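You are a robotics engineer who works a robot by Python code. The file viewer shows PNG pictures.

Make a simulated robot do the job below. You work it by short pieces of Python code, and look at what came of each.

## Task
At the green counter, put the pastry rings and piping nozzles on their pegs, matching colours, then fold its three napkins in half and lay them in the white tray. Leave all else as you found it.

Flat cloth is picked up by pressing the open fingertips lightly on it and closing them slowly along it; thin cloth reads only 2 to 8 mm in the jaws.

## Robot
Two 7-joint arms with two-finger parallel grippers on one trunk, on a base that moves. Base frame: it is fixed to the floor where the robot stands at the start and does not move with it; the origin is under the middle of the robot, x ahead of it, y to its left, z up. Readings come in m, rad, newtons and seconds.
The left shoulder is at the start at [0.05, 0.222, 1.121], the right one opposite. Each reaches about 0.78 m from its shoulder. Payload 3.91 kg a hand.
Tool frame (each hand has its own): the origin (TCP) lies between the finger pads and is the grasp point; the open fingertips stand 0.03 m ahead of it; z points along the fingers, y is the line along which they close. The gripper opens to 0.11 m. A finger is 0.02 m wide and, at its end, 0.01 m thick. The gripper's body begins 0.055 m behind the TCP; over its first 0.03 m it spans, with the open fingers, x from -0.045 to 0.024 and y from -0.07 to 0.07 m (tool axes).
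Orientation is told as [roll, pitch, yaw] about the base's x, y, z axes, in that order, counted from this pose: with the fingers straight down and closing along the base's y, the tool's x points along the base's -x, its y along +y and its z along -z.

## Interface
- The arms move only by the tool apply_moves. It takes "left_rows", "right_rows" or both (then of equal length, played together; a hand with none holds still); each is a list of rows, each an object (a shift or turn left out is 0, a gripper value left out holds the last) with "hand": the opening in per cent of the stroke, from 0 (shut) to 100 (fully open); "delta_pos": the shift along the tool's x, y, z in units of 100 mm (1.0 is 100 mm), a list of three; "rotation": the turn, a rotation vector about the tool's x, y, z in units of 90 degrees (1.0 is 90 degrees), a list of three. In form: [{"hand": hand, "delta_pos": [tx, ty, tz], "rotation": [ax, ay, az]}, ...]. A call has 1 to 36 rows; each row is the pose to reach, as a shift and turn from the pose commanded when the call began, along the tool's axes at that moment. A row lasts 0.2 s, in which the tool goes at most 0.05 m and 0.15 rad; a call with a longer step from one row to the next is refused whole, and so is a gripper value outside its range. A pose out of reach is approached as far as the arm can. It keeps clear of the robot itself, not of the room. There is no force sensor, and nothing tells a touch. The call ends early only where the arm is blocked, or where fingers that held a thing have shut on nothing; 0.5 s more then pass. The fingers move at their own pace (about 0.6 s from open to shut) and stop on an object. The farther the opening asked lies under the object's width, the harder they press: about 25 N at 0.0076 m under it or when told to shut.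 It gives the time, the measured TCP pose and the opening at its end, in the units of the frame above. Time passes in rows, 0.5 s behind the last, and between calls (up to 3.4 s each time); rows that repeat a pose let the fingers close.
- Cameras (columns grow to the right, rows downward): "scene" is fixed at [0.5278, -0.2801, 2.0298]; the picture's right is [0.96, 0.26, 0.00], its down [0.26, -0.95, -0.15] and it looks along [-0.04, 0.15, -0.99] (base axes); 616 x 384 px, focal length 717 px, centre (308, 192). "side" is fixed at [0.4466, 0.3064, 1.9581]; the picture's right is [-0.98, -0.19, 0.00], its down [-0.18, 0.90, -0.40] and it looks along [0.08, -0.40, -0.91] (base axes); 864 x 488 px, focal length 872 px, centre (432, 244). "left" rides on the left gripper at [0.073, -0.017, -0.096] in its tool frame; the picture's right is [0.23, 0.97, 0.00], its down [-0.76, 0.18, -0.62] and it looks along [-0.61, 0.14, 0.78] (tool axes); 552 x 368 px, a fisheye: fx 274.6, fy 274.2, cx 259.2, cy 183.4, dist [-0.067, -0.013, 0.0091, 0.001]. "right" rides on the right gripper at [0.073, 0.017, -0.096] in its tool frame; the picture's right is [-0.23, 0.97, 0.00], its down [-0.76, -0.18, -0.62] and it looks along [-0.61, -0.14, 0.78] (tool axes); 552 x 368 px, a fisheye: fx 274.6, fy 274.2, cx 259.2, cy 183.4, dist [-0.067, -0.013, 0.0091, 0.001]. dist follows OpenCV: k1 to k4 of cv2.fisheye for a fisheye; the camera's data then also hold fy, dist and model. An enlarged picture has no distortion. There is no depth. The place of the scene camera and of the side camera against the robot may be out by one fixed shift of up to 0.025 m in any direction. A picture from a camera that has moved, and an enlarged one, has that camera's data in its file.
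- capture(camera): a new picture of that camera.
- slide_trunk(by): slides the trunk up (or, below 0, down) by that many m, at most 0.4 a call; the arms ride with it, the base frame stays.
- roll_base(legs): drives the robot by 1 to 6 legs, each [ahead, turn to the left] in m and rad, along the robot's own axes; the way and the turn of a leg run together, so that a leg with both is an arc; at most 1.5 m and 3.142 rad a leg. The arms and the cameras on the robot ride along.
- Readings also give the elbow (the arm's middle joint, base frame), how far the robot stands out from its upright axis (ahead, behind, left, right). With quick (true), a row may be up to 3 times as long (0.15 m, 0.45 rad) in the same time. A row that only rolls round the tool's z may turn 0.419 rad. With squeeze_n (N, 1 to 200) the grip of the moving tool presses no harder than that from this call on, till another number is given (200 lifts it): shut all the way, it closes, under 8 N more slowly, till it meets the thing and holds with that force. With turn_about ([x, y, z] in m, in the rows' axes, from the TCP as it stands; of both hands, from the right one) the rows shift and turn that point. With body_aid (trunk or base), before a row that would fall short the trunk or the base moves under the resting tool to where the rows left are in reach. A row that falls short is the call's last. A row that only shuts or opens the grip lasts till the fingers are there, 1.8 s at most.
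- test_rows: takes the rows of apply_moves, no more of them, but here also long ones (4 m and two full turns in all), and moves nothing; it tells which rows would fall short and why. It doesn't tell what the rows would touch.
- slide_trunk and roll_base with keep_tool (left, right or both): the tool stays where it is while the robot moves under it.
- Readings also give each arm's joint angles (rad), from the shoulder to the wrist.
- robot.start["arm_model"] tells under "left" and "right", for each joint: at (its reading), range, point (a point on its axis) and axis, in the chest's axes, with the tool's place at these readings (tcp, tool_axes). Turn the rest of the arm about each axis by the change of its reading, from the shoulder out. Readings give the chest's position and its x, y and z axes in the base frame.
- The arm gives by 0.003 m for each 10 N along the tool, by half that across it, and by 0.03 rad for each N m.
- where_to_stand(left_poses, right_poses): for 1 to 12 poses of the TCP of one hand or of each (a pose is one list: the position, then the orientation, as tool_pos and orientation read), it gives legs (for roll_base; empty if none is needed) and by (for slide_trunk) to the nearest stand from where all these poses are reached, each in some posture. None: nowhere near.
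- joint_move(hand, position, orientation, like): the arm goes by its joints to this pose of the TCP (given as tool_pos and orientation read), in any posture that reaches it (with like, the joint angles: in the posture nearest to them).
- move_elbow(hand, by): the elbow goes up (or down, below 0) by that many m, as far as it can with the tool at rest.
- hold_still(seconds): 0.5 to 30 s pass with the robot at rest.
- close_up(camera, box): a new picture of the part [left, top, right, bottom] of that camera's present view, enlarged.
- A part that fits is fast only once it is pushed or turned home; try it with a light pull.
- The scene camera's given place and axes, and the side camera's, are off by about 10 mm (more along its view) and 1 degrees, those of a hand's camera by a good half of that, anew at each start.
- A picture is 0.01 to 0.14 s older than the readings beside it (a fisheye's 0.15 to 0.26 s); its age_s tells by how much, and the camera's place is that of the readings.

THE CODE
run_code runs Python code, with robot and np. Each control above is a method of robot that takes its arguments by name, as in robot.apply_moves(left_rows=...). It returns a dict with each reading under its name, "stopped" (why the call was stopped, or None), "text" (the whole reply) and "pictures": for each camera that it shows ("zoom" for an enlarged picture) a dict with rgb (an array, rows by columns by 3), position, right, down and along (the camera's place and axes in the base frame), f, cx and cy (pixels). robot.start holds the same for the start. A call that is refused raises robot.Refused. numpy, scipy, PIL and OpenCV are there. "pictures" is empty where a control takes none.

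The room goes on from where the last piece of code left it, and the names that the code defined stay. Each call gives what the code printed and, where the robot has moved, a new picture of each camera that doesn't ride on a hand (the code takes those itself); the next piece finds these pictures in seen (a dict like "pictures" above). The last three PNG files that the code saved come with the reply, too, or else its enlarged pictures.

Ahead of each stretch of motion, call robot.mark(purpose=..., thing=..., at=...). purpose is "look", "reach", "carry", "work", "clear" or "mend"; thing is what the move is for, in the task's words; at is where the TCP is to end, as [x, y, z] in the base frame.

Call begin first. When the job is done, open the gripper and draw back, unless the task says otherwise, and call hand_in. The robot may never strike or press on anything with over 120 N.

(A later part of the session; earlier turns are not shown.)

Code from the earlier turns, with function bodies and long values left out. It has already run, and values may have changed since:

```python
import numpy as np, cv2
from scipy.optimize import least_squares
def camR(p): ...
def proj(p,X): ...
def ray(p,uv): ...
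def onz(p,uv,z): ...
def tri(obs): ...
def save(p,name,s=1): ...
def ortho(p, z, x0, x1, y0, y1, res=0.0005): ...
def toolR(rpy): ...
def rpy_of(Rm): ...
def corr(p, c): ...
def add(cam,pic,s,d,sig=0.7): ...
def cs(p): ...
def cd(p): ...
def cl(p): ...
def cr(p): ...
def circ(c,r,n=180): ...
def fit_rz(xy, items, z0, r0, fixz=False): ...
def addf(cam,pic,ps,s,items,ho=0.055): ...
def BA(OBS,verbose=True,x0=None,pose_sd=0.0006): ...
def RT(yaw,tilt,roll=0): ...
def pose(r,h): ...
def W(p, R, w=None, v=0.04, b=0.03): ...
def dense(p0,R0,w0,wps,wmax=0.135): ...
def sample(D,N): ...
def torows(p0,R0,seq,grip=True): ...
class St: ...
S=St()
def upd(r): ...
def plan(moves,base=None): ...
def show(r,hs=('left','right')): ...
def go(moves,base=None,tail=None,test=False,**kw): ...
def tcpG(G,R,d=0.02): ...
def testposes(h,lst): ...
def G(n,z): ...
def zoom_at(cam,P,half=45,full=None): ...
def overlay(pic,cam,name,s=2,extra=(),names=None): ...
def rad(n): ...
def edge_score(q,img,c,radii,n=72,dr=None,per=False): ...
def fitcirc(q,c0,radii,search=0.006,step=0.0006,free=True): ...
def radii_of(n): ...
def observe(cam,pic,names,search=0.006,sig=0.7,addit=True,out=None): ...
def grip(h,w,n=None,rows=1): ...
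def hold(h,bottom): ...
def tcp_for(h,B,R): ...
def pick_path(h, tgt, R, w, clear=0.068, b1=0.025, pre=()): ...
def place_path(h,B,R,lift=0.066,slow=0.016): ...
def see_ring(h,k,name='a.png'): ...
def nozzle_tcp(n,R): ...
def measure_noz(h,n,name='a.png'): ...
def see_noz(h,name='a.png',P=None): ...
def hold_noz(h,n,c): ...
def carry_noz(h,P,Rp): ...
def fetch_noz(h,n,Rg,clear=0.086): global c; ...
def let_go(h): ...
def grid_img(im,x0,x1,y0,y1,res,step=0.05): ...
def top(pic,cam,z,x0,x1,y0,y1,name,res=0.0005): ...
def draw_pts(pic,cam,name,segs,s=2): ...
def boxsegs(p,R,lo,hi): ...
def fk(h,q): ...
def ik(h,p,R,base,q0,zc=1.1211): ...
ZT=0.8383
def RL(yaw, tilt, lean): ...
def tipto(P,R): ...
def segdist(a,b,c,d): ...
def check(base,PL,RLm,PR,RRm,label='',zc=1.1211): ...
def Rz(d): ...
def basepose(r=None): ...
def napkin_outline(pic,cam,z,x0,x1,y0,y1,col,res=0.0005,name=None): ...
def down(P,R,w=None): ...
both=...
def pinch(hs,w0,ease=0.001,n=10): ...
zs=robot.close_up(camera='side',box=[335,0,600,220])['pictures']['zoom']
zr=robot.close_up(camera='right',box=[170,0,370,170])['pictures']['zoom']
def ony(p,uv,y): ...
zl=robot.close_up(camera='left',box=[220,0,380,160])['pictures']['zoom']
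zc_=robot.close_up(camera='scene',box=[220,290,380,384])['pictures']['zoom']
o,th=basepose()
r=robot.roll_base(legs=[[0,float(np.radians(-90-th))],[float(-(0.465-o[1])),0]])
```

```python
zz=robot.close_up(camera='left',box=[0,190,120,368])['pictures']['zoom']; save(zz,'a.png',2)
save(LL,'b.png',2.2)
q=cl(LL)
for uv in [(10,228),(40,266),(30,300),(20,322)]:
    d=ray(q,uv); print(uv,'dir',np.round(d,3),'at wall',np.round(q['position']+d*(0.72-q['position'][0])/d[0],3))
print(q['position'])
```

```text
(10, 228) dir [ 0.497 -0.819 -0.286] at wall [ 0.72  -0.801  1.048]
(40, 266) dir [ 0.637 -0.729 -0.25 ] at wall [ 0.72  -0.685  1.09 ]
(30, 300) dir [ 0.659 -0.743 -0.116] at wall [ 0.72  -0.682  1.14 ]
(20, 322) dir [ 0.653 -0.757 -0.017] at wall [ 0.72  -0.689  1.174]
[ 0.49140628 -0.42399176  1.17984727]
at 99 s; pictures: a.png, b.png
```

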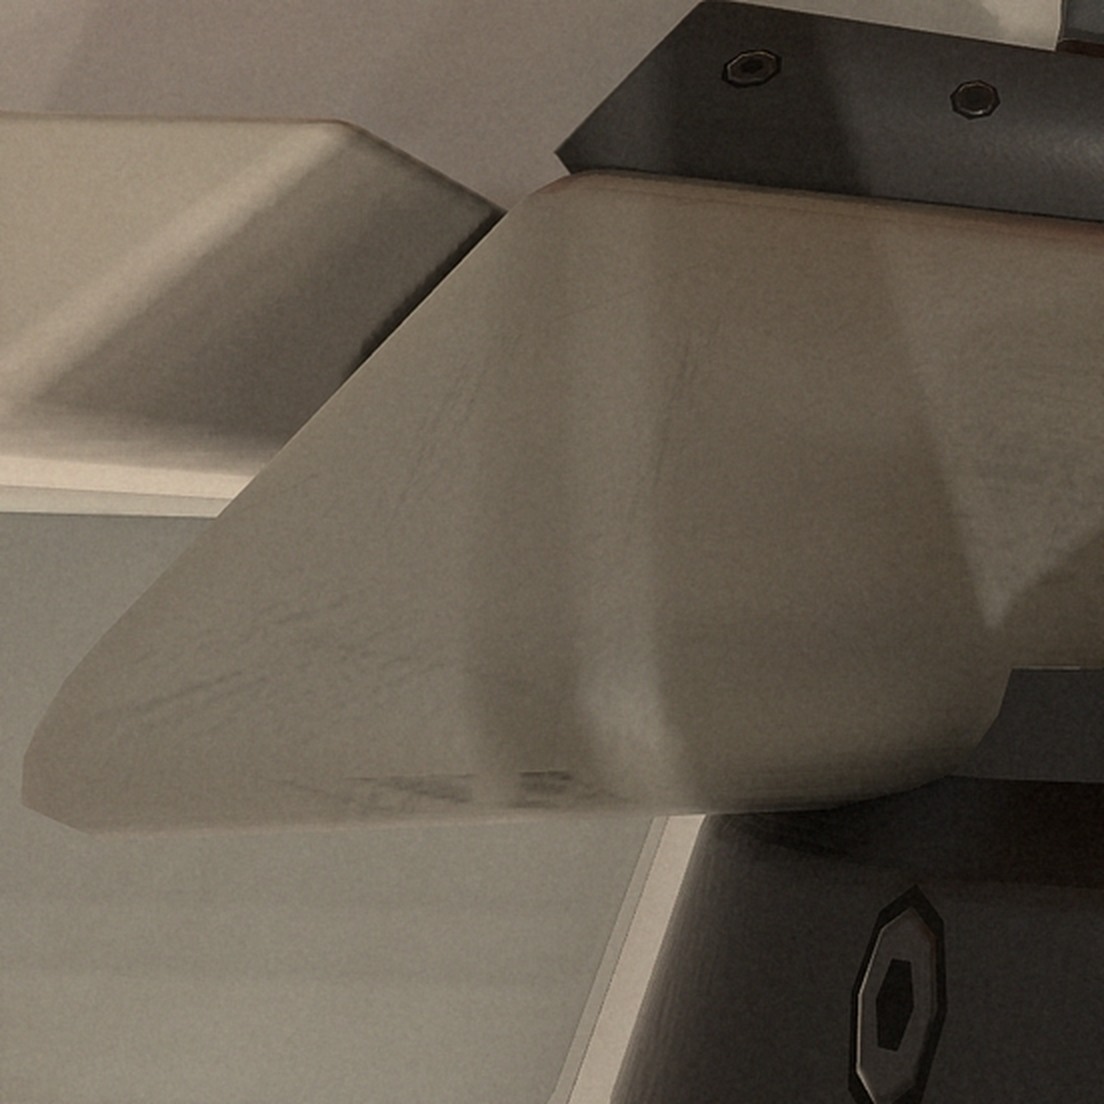

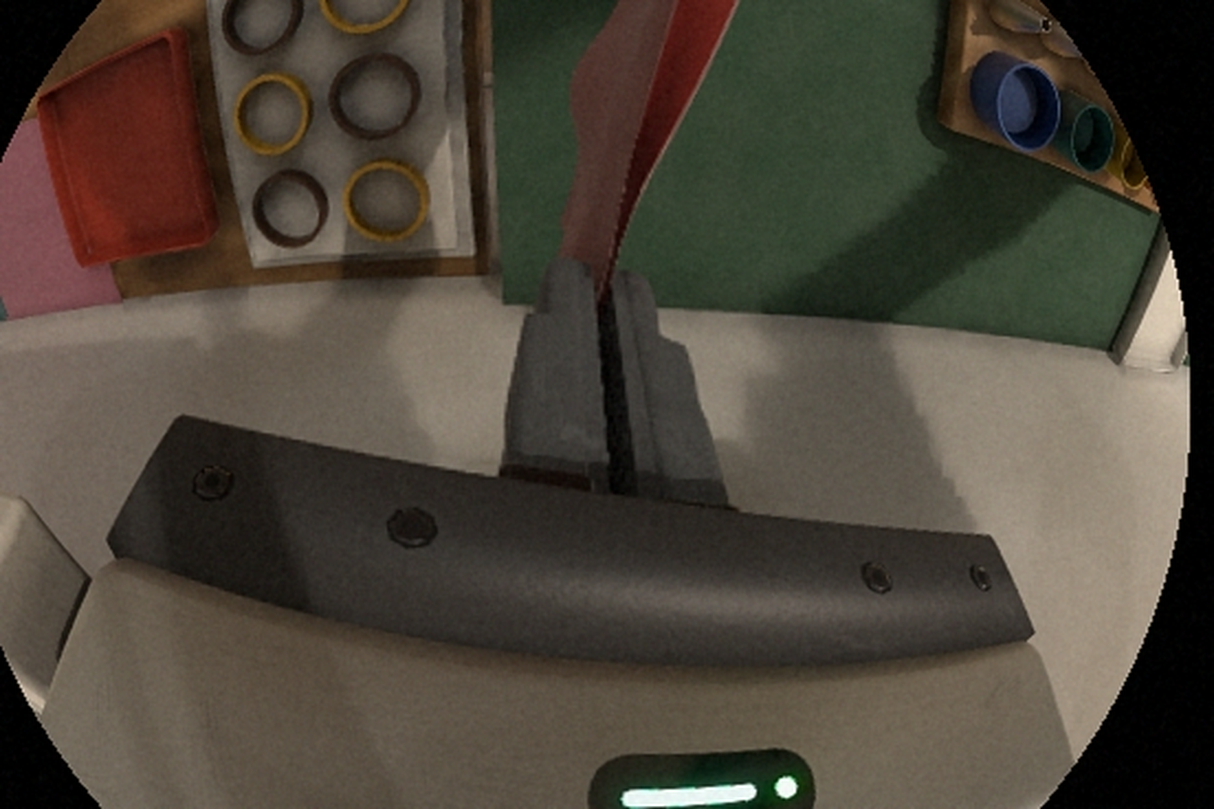

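```python
def simlegs(b,legs):
    x,y,t=b; t=np.radians(t)
    for d,a in legs:
        ch=d*(np.sinc(a/2/np.pi)); x+=ch*np.cos(t+a/2); y+=ch*np.sin(t+a/2); t+=a
    return np.array([x,y,np.degrees(t)])
o,th=basepose(); b0=(o[0],o[1],th)
legs=[[-0.08,0],[-0.20,float(np.radians(-90-th))],[-0.345,0]]
print(simlegs(b0,legs),simlegs(b0,legs+[[0,np.radians(47)],[0.15,np.radians(10)]]))
robot.mark(purpose='carry',thing='red napkin',at=[0.655,0.2,1.09])
r=robot.roll_base(legs=legs); upd(r); print(r['text']); print(basepose()); both()
```

```text
[ 2.82114239e-02  5.37008522e-01 -9.00000000e+01] [  0.14626307   0.44477647 -33.        ]
t: 104.4
left_tool_pos: [0.1026, -0.0094, 1.0894]
left_orientation: [-0.002, -0.082, -0.911]
left_width: 0.0025
left_joint angles: [1.934, 0.176, -1.682, 0.97, 1.812, -1.721, 1.44]
left_elbow: [0.282, 0.215, 1.226]
right_tool_pos: [-0.0149, 0.1428, 1.0896]
right_orientation: [-0.003, -0.072, -0.913]
right_width: 0.002
right_joint angles: [2.054, 0.415, -1.628, 1.733, -1.159, 1.581, -2.475]
right_elbow: [-0.297, 0.24, 1.252]
trunk travel left (down, up): [-0.364, 0.118]
robot x, y, heading: [0.0255, 0.5393, -1.565]
stands out: [0.6, 0.29, 0.32, 0.38]
chest position: [0.0253, 0.5414, 1.1224]
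chest axes: [[0.0062, -1.0, 0.0002], [1.0, 0.0062, 0.0], [0.0, 0.0002, 1.0]]
(array([0.0253, 0.5414, 1.1224]), np.float64(-89.64477071864343))
at 105 s; pictures: scene, side, a.png
```

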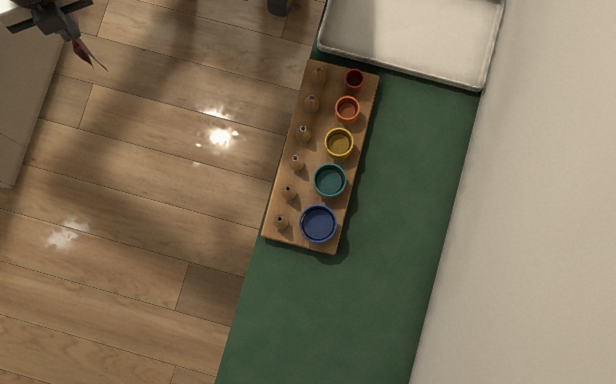

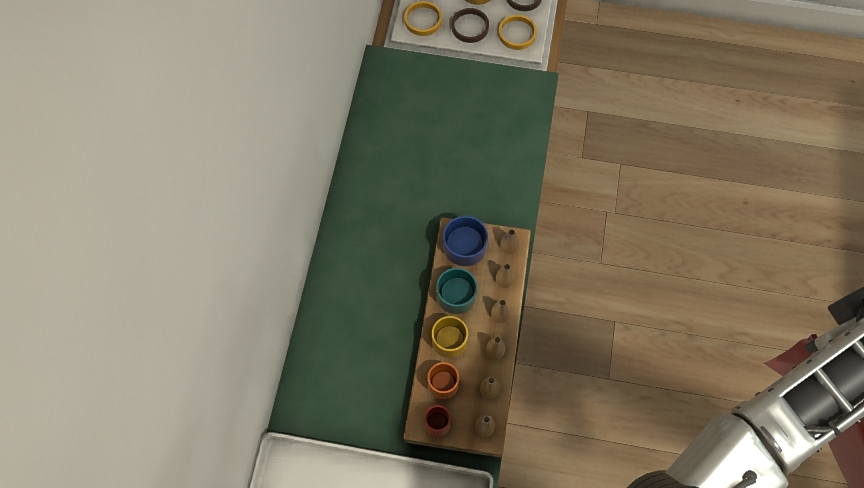

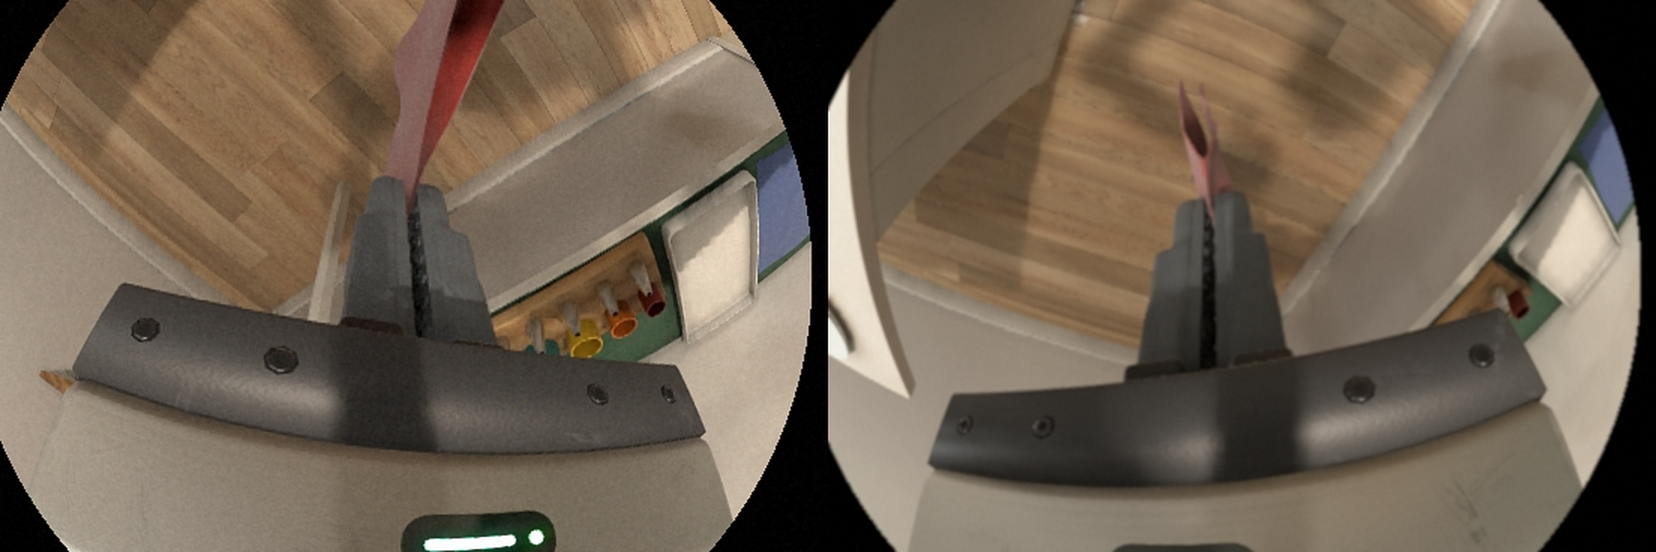

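```python
o,th=basepose(); b0=(o[0],o[1],th)
def solve2(b0,goal):
    s=least_squares(lambda x:(simlegs(b0,[[0,x[0]],[x[1],x[2]]])-goal)*[100,100,1],[0.8,0.15,0.1]); x=s.x
    return [[0,float(x[0])],[float(x[1]),float(x[2])]]
legs=solve2(b0,np.array([0.147,0.455,-32.0])); print(legs,simlegs(b0,legs))
for h in ('left','right'):
    rel=Rz(-th)@(S.pose[h][0]-o); print(h,'would be at',Rz(-32)@rel+[0.147,0.455,o[2]])
r=robot.roll_base(legs=legs); upd(r); print(r['text']); print(basepose()); both()
```

```text
[[0, 0.8883664677122824], [0.1493371846830602, 0.11772457788526329]] [  0.147   0.455 -32.   ]
left would be at [0.6536547  0.22552898 1.0894    ]
right would be at [0.46220219 0.20772368 1.0896    ]
t: 109.9
left_tool_pos: [0.6501, 0.2181, 1.0891]
left_orientation: [-0.003, -0.082, 0.082]
left_width: 0.0025
left_joint angles: [1.934, 0.176, -1.681, 0.972, 1.81, -1.721, 1.44]
left_elbow: [0.56, 0.491, 1.225]
right_tool_pos: [0.4588, 0.2028, 1.0896]
right_orientation: [-0.003, -0.072, 0.082]
right_width: 0.002
right_joint angles: [2.053, 0.414, -1.628, 1.731, -1.159, 1.583, -2.475]
right_elbow: [0.223, 0.02, 1.252]
trunk travel left (down, up): [-0.364, 0.118]
robot x, y, heading: [0.1451, 0.4567, -0.567]
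stands out: [0.6, 0.29, 0.32, 0.38]
chest position: [0.1461, 0.4534, 1.1224]
chest axes: [[0.8419, -0.5397, -0.0003], [0.5397, 0.8419, 0.0], [0.0002, -0.0001, 1.0]]
(array([0.1461, 0.4534, 1.1224]), np.float64(-32.661902145106694))
at 110 s; pictures: scene, side, a.png
```

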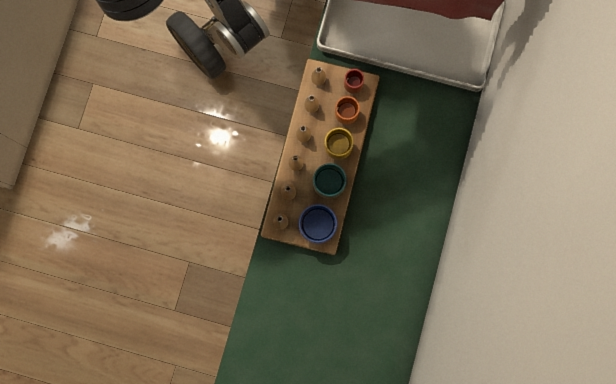

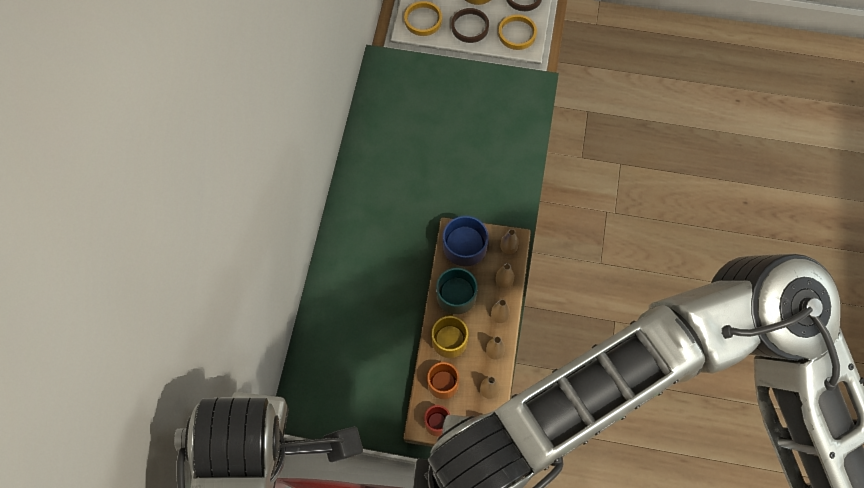

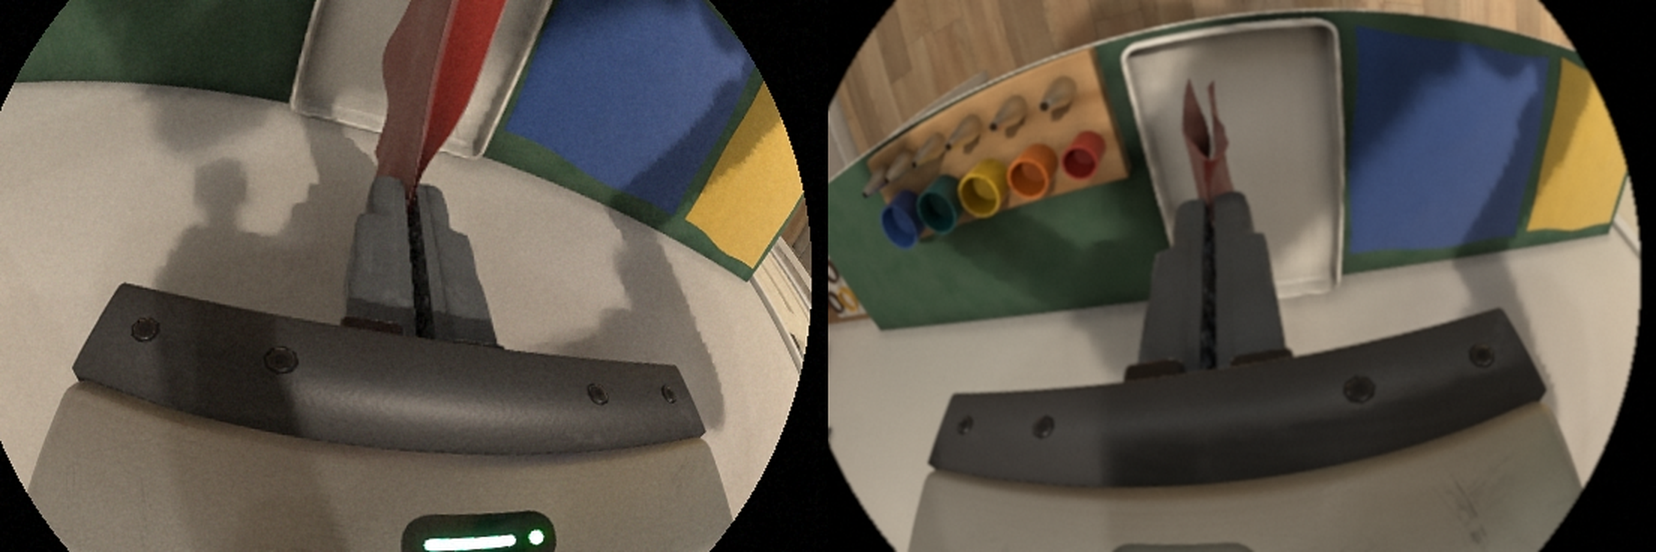

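```python
zc_=robot.close_up(camera='scene',box=[310,0,520,100])['pictures']['zoom']; save(zc_,'a.png',2)
zr=robot.close_up(camera='right',box=[185,0,360,210])['pictures']['zoom']
ring=lambda x0,x1,y0,y1,z:[(np.array(a),np.array(b)) for a,b in [((x0,y0,z),(x1,y0+.002,z)),((x1,y0+.002,z),(x1,y1+.004,z)),((x1,y1+.004,z),(x0,y1,z)),((x0,y1,z),(x0,y0,z))]]
draw_pts(zr,'right','b.png',ring(0.418,0.711,0.136,0.307,0.861))
zb=robot.close_up(camera='right',box=[335,5,500,185])['pictures']['zoom']
PB=napkin_outline(zb,'right',0.839,0.39,0.74,0.28,0.64,'blue',name='c.png')
```

```text
centroid [0.5578 0.4501] area 0.0614
  x 0.448: y 0.3315..0.5770 mid 0.4542
  x 0.483: y 0.3300..0.5755 mid 0.4527
  x 0.518: y 0.3265..0.5755 mid 0.4510
  x 0.553: y 0.3220..0.5745 mid 0.4483
  x 0.588: y 0.3220..0.5715 mid 0.4467
  x 0.623: y 0.3250..0.5695 mid 0.4473
  x 0.658: y 0.3275..0.5730 mid 0.4502
  y 0.342: x 0.4285..0.6775 mid 0.5530
  y 0.377: x 0.4335..0.6785 mid 0.5560
  y 0.412: x 0.4350..0.6835 mid 0.5593
  y 0.447: x 0.4345..0.6860 mid 0.5602
  y 0.482: x 0.4355..0.6850 mid 0.5602
  y 0.517: x 0.4370..0.6815 mid 0.5593
  y 0.552: x 0.4335..0.6800 mid 0.5567
at 111 s; pictures: a.png, b.png, c.png
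```

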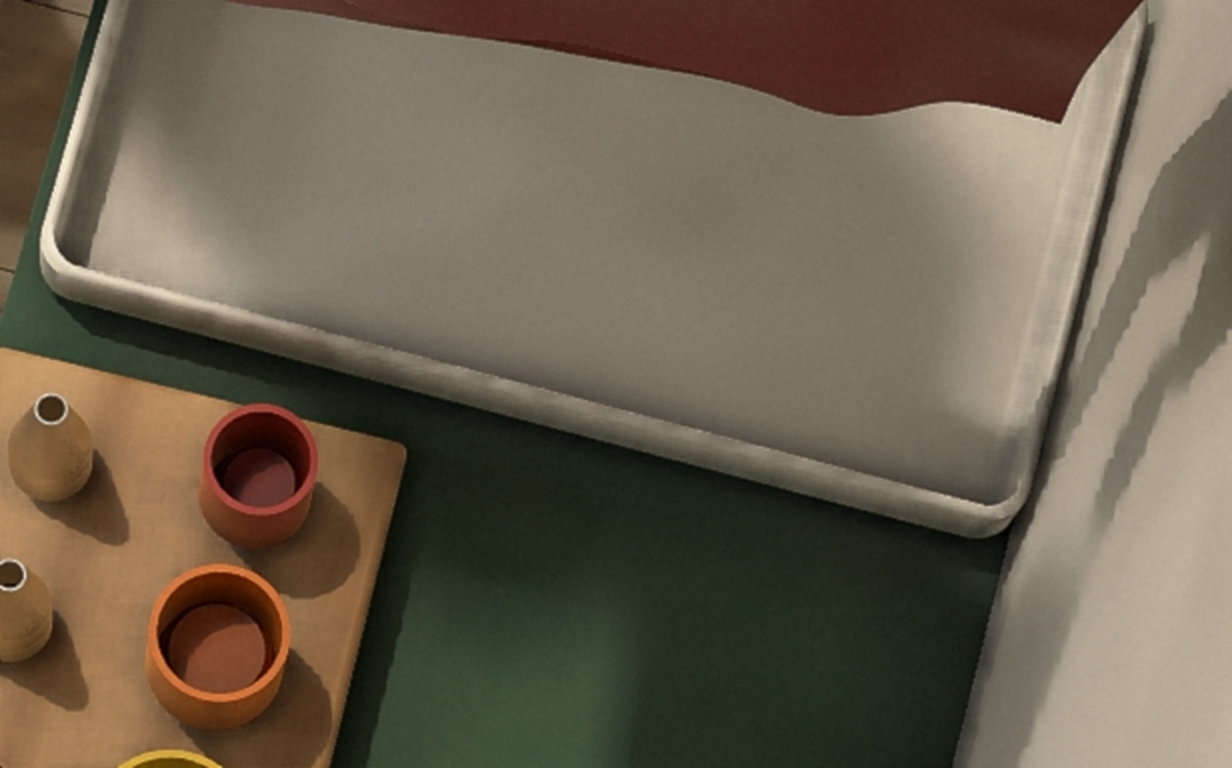

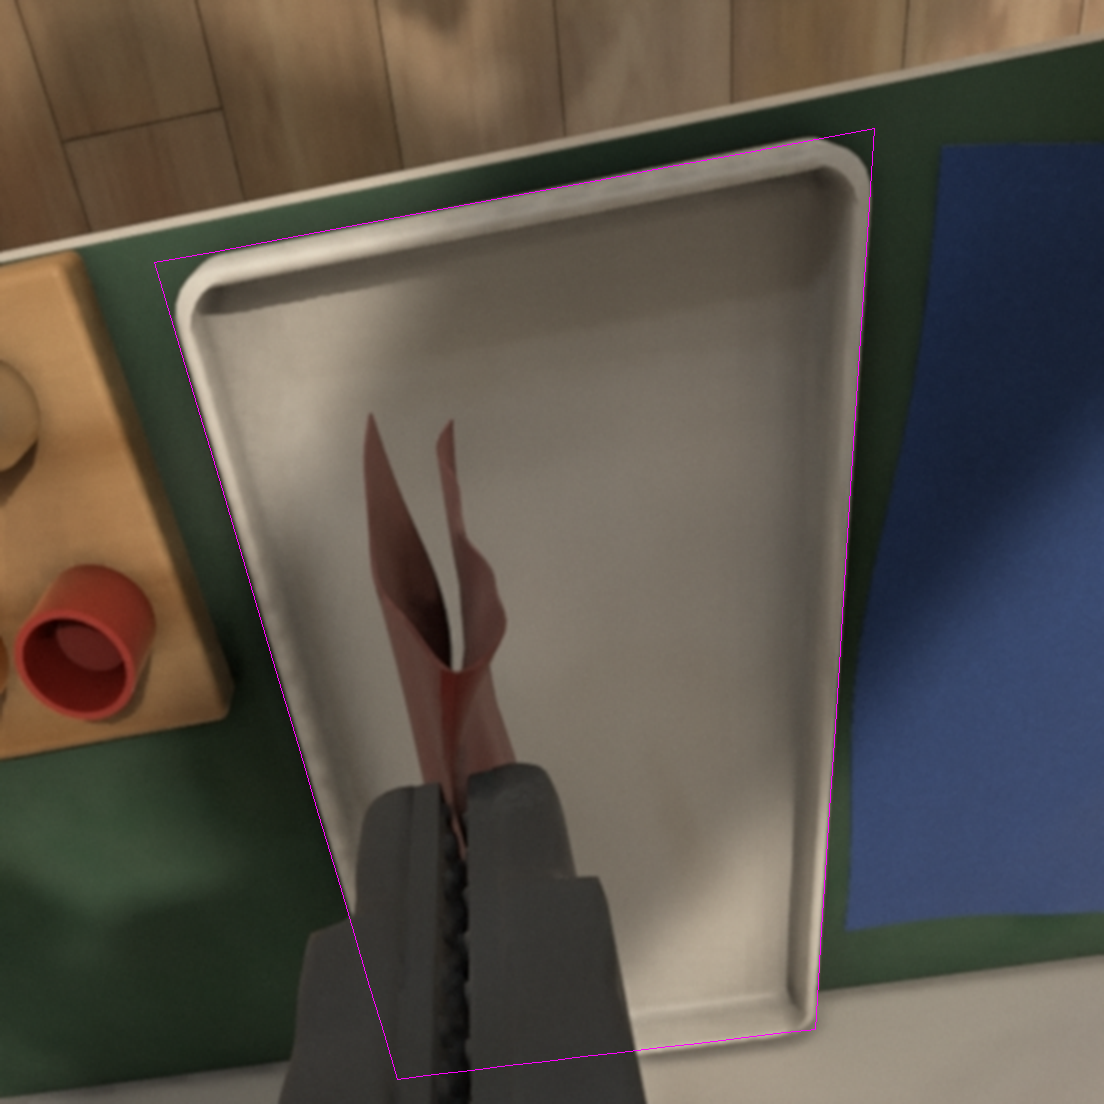

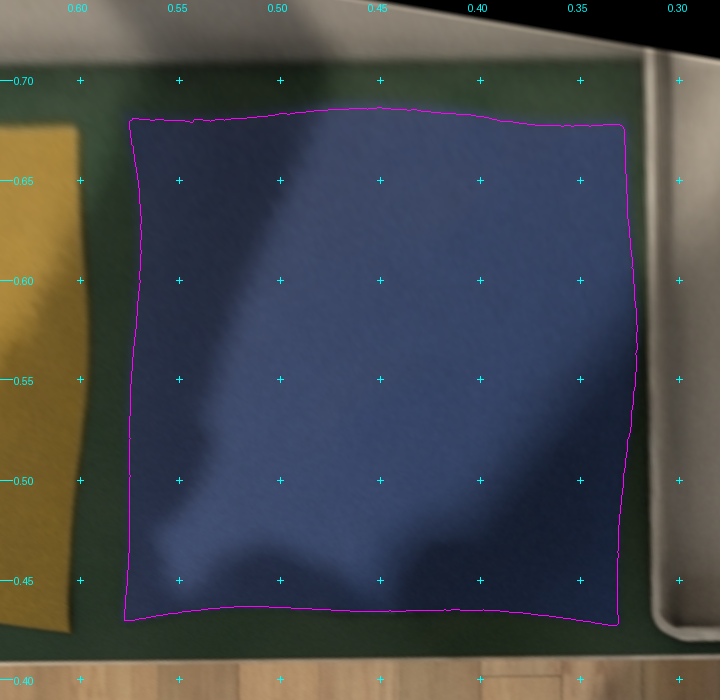

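```python
def onx(p,uv,x):
    d=ray(p,uv); o=p['position']; return o+d*(x-o[0])/d[0]
print('floor',onx(cr(zr),np.array((700,1000))/2,0.7028),onx(cr(zr),np.array((700,1008))/2,0.7040))
for uv,y in [((1061,124),0.217),((850,116),0.205),((560,50),0.203),((250,3),0.198)]: print(np.round(ony(cs(zc_),np.array(uv)/2,y),3))
def follow(seqs,base=None,test=False,**kw):
    B={h:(base or S.pose)[h] for h in seqs}
    args={h+'_rows':torows(B[h][0],B[h][1],seqs[h]) for h in seqs}
    if test:
        r=robot.test_rows(**args); print(len(list(args.values())[0]),'rows:',r['text']); return r
    r=robot.apply_moves(**args,**kw); upd(r)
    for h in seqs:
        if seqs[h][-1][2] is not None: S.cw[h]=seqs[h][-1][2]
        S.cmd[h]=(seqs[h][-1][0],seqs[h][-1][1]); print(h,'off by mm',np.round((S.pose[h][0]-S.cmd[h][0])*1000,1))
    show(r,list(seqs)); return r
XT={'left':0.6585,'right':0.466}; TILT={'left':9,'right':6}; DY={'left':0.0012,'right':-0.0012}
def laypose(h,y,z,lean):
    R=RL(0.7,TILT[h],lean); return tipto([XT[h],y+DY[h],z],R),R
def lay_wps(pts,v=0.018):
    return {h:[W(*laypose(h,*p[:3]),v=(p[3] if len(p)>3 else v),b=0.012) for p in pts] for h in ('left','right')}
ZF=0.843
pts=[(0.163,ZF+0.150,3,0.03),(0.163,ZF+0.132,3),(0.176,ZF+0.100,6),(0.200,ZF+0.083,11),(0.228,ZF+0.058,17),(0.250,ZF+0.034,22),(0.264,ZF+0.014,25,0.012)]
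t=go(lay_wps(pts),test=True)
```

```text
floor [0.7028     0.26741354 0.84436882] [0.704      0.26679016 0.84786398]
[0.682 0.217 0.955]
[0.627 0.205 0.952]
[0.549 0.203 0.949]
[0.464 0.198 0.938]
15 rows: every row is in reach
at 111 s; pictures: scene, side
```

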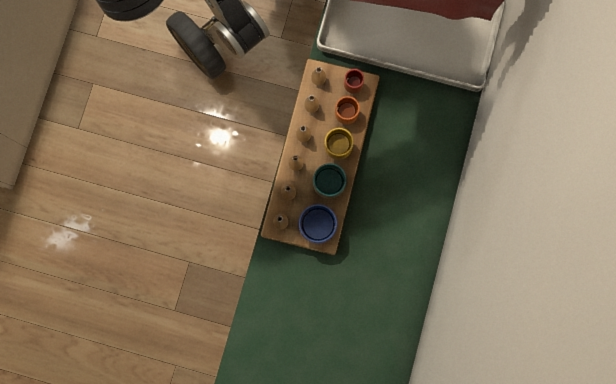

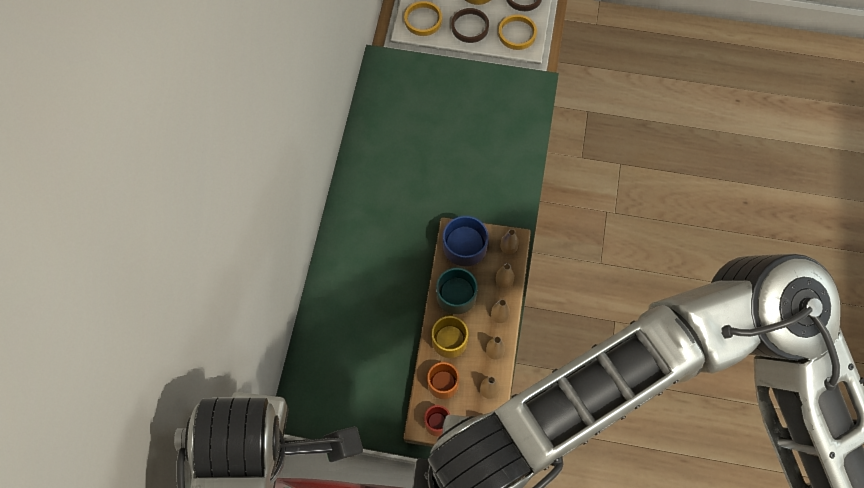

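```python
ZF=0.8445
pts=[(0.163,ZF+0.152,3,0.03),(0.163,ZF+0.134,3),(0.175,ZF+0.102,6),(0.198,ZF+0.086,11)]
robot.mark(purpose='carry',thing='red napkin',at=list(laypose('left',0.264,ZF+0.014,25)[0]))
r=go(lay_wps(pts)); both()
zc_=robot.close_up(camera='scene',box=[310,0,520,100])['pictures']['zoom']; save(zc_,'b.png',2)
zr=robot.close_up(camera='right',box=[150,0,380,210])['pictures']['zoom']; save(zr,'c.png',2)
```

```text
left 9 rows; off by mm [ 0.1 -0.7  0. ] deg [ 0.24  0.13 -0.1 ]
right 9 rows; off by mm [ 0.1 -0.4  0.2] deg [-0.11 -0.13 -0.08]
left t 112.8 pos [0.6538, 0.2041, 0.9596] rpy [-10.9  -8.7   2.3] w 0.0025 q [1.731, 0.33, -1.752, 1.302, 1.599, -1.297, 1.573] elbow [0.59, 0.525, 1.164]
right t 112.8 pos [0.4629, 0.2021, 0.96] rpy [-11.2  -6.    1.8] w 0.002 q [1.906, 0.326, -1.845, 1.895, -1.52, 1.414, -2.197] elbow [0.258, 0.026, 1.211]
at 113 s; pictures: scene, side, a.png, b.png, c.png
```

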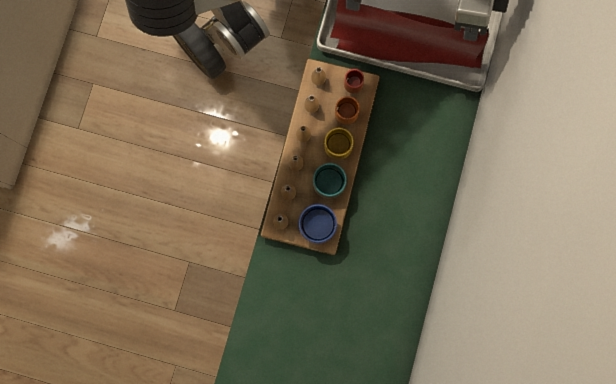

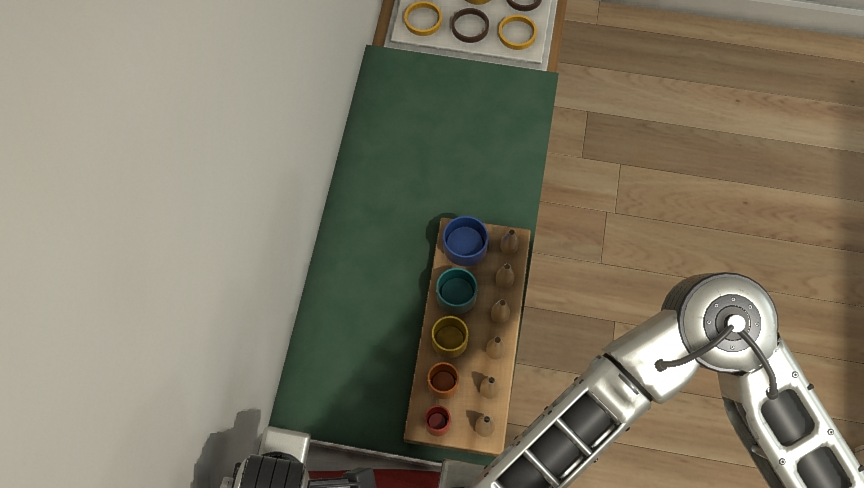

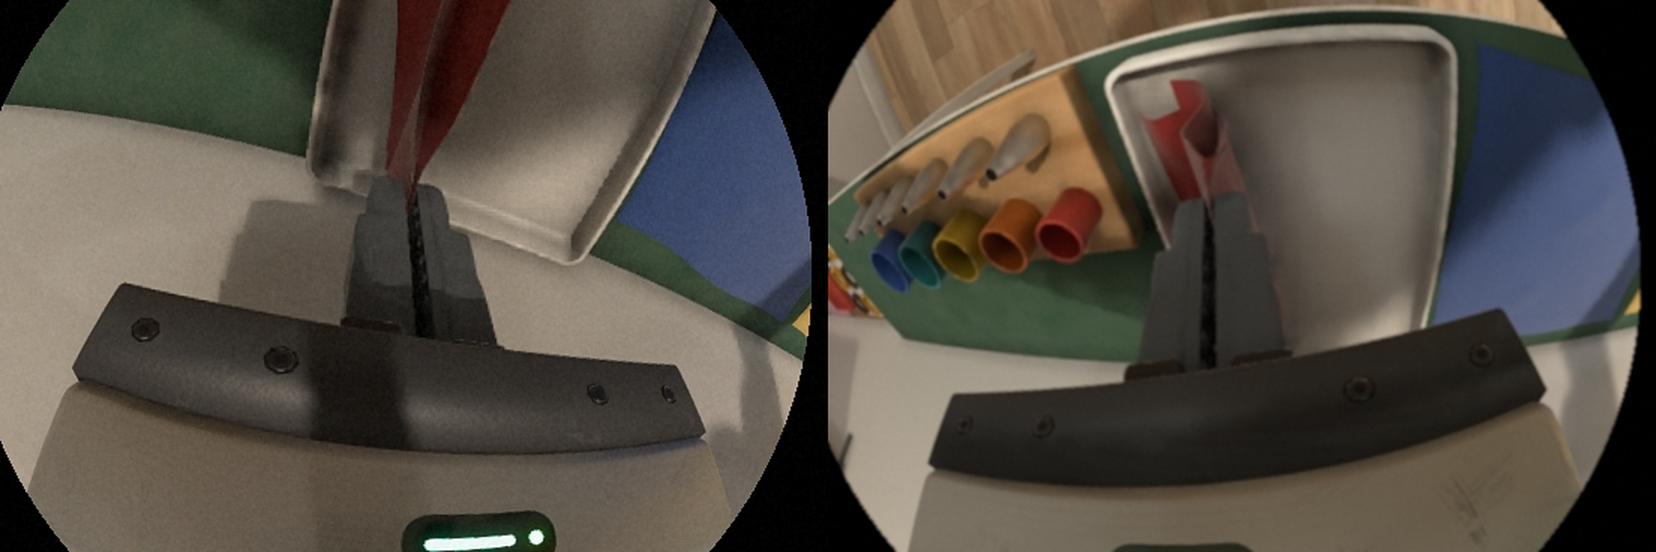

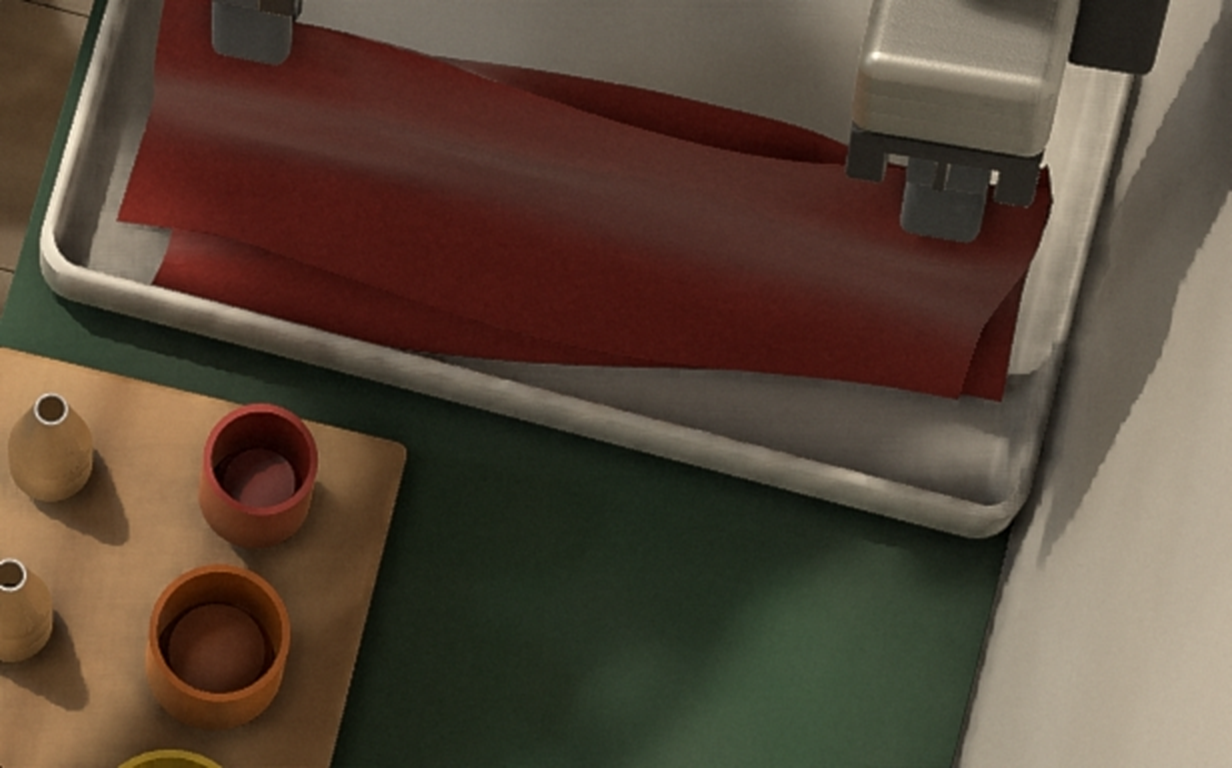

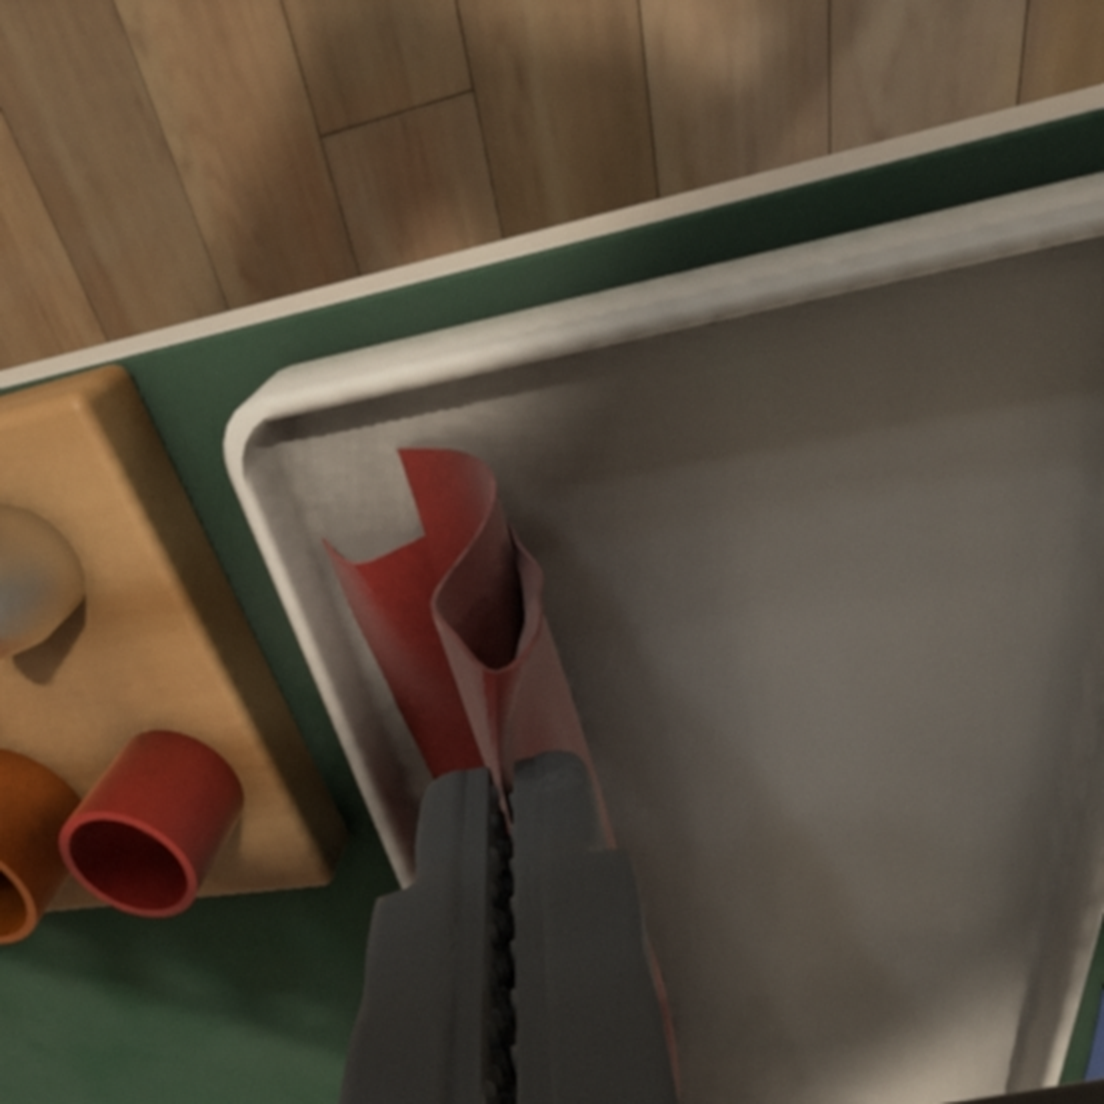

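```python
pts=[(0.212,ZF+0.062,14,0.012),(0.226,ZF+0.040,17,0.012)]
r=go(lay_wps(pts)); both()
zc_=robot.close_up(camera='scene',box=[310,0,520,100])['pictures']['zoom']; save(zc_,'b.png',2)
zr=robot.close_up(camera='right',box=[130,0,380,210])['pictures']['zoom']; save(zr,'c.png',2)
```

```text
left 5 rows; off by mm [-0.5  0.6 -0. ] deg [-0.27 -0.12  0.22]
right 5 rows; off by mm [ 0.1  0.  -0.5] deg [ 0.18  0.13 -0.15]
left t 114.8 pos [0.6532, 0.2364, 0.9128] rpy [-17.5  -8.7   3.6] w 0.0025 q [1.66, 0.506, -1.801, 1.529, 1.473, -1.096, 1.676] elbow [0.604, 0.575, 1.143]
right t 114.8 pos [0.4629, 0.2335, 0.9125] rpy [-16.9  -5.6   2.3] w 0.002 q [1.838, 0.154, -1.927, 1.876, -1.634, 1.412, -2.035] elbow [0.297, 0.061, 1.195]
at 115 s; pictures: scene, side, a.png, b.png, c.png
```

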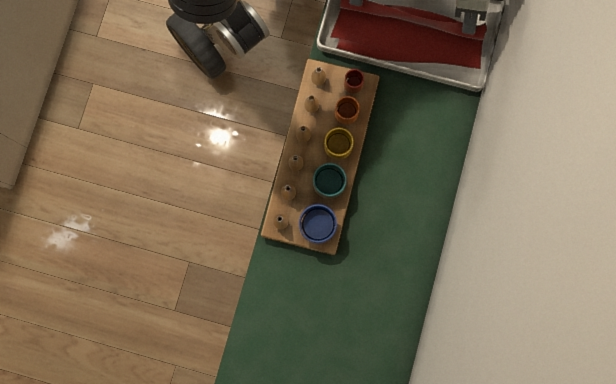

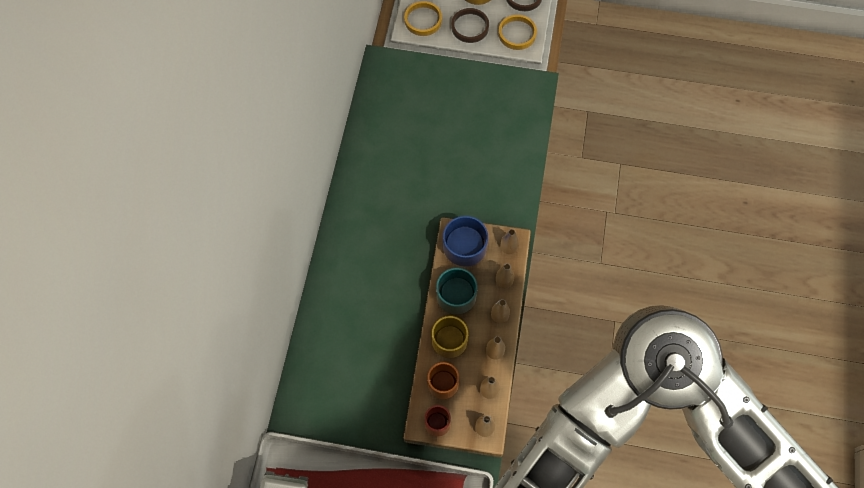

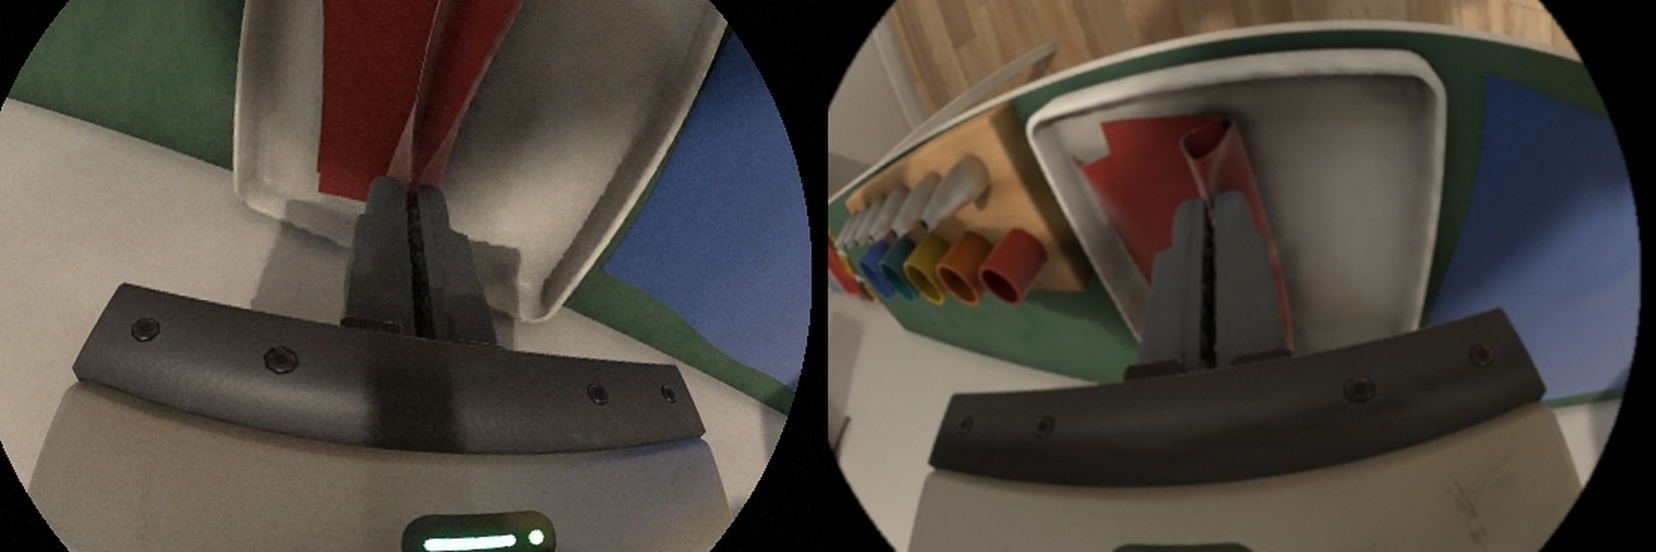

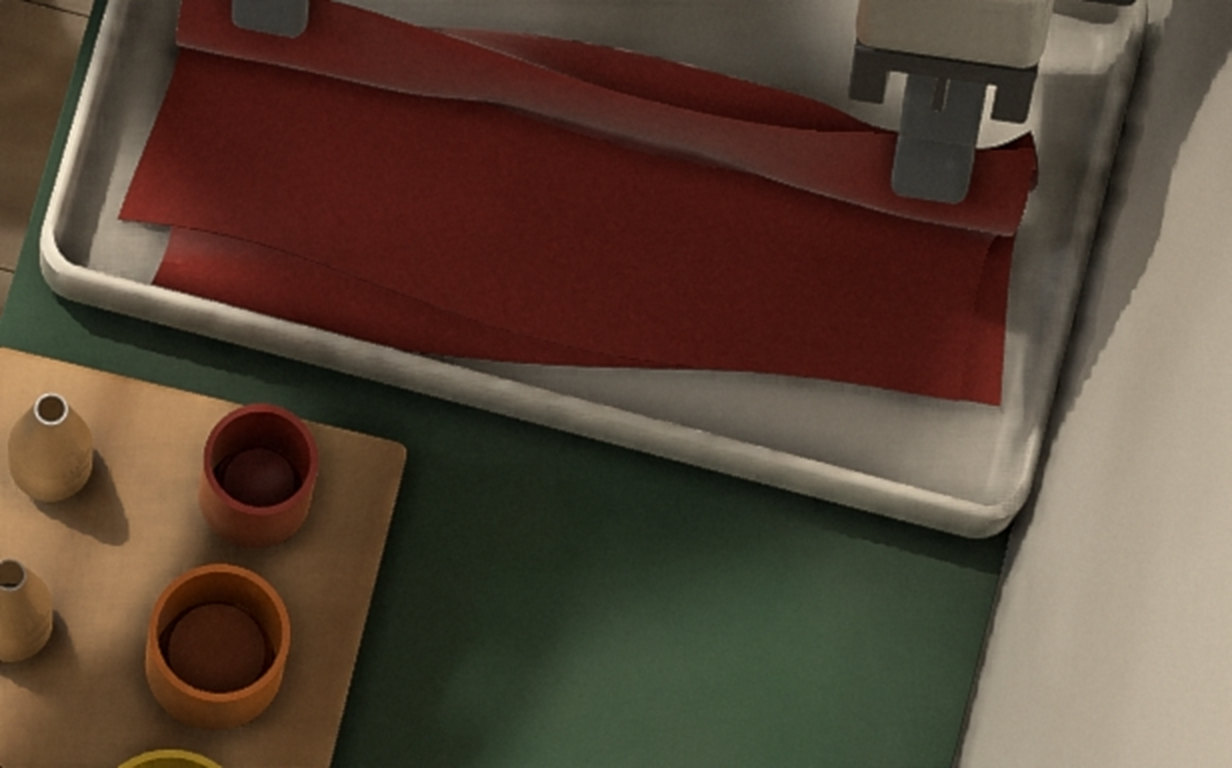

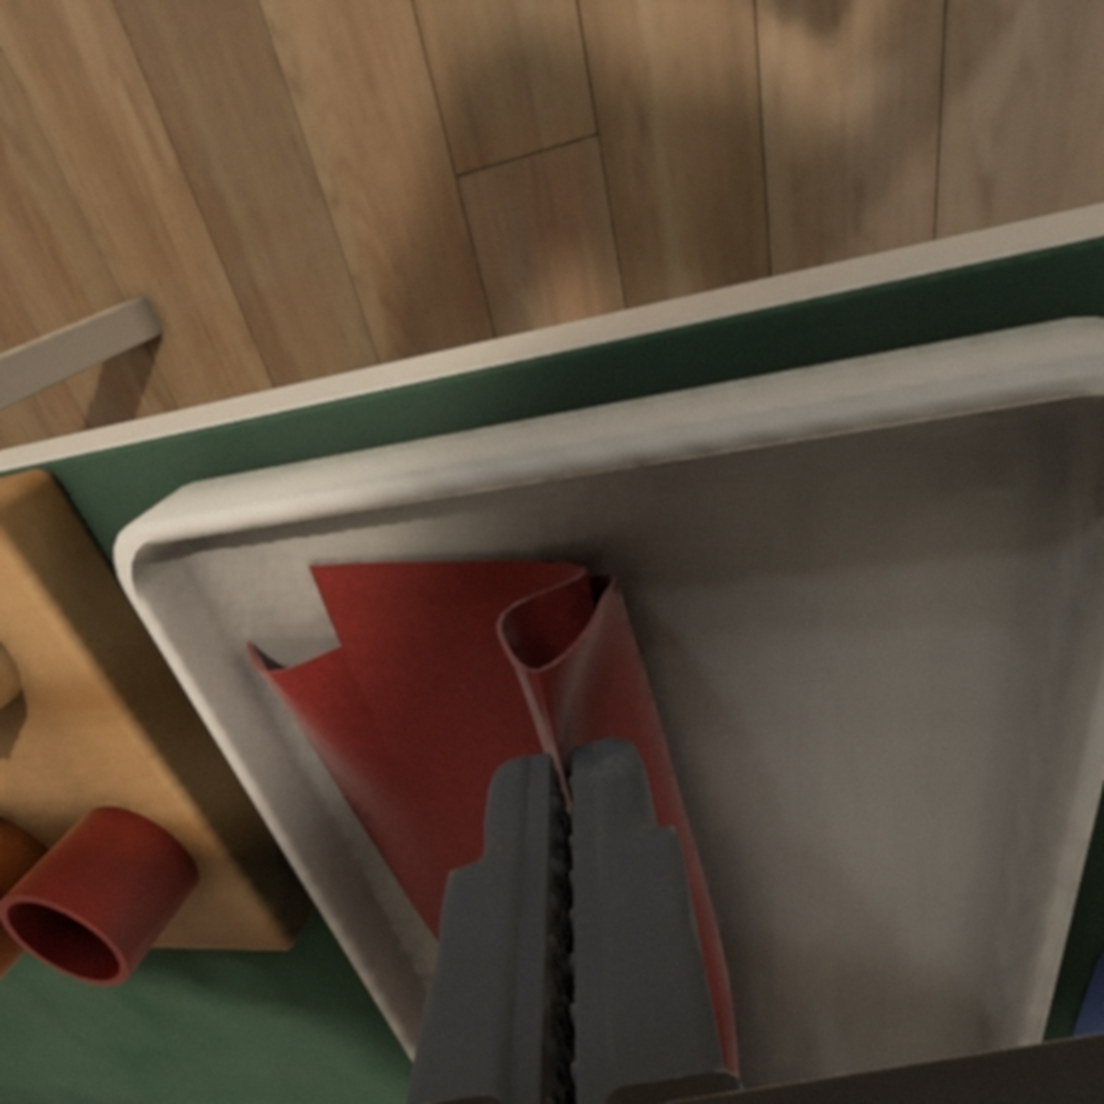

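```python
pts=[(0.250,ZF+0.030,24,0.015),(0.273,ZF+0.013,31,0.010)]
r=go(lay_wps(pts)); both()
zc_=robot.close_up(camera='scene',box=[310,0,520,100])['pictures']['zoom']; save(zc_,'b.png',2)
zr=robot.close_up(camera='right',box=[110,0,380,210])['pictures']['zoom']; save(zr,'c.png',2)
```

```text
left 6 rows; off by mm [0.8 0.3 0.1] deg [ 0.09 -0.08 -0.14]
right 6 rows; off by mm [-0.9  0.5  0.4] deg [-0.07 -0.19  0.32]
left t 116.4 pos [0.6544, 0.2897, 0.883] rpy [-31.2  -7.8   5.2] w 0.0025 q [1.55, 0.808, -1.805, 1.794, 1.276, -0.806, 1.731] elbow [0.602, 0.6649, 1.114]
right t 116.4 pos [0.4618, 0.2876, 0.8835] rpy [-31.2  -5.3   4.1] w 0.002 q [1.803, -0.185, -2.005, 1.751, -1.672, 1.559, -1.845] elbow [0.346, 0.147, 1.181]
at 116 s; pictures: scene, side, a.png, b.png, c.png
```

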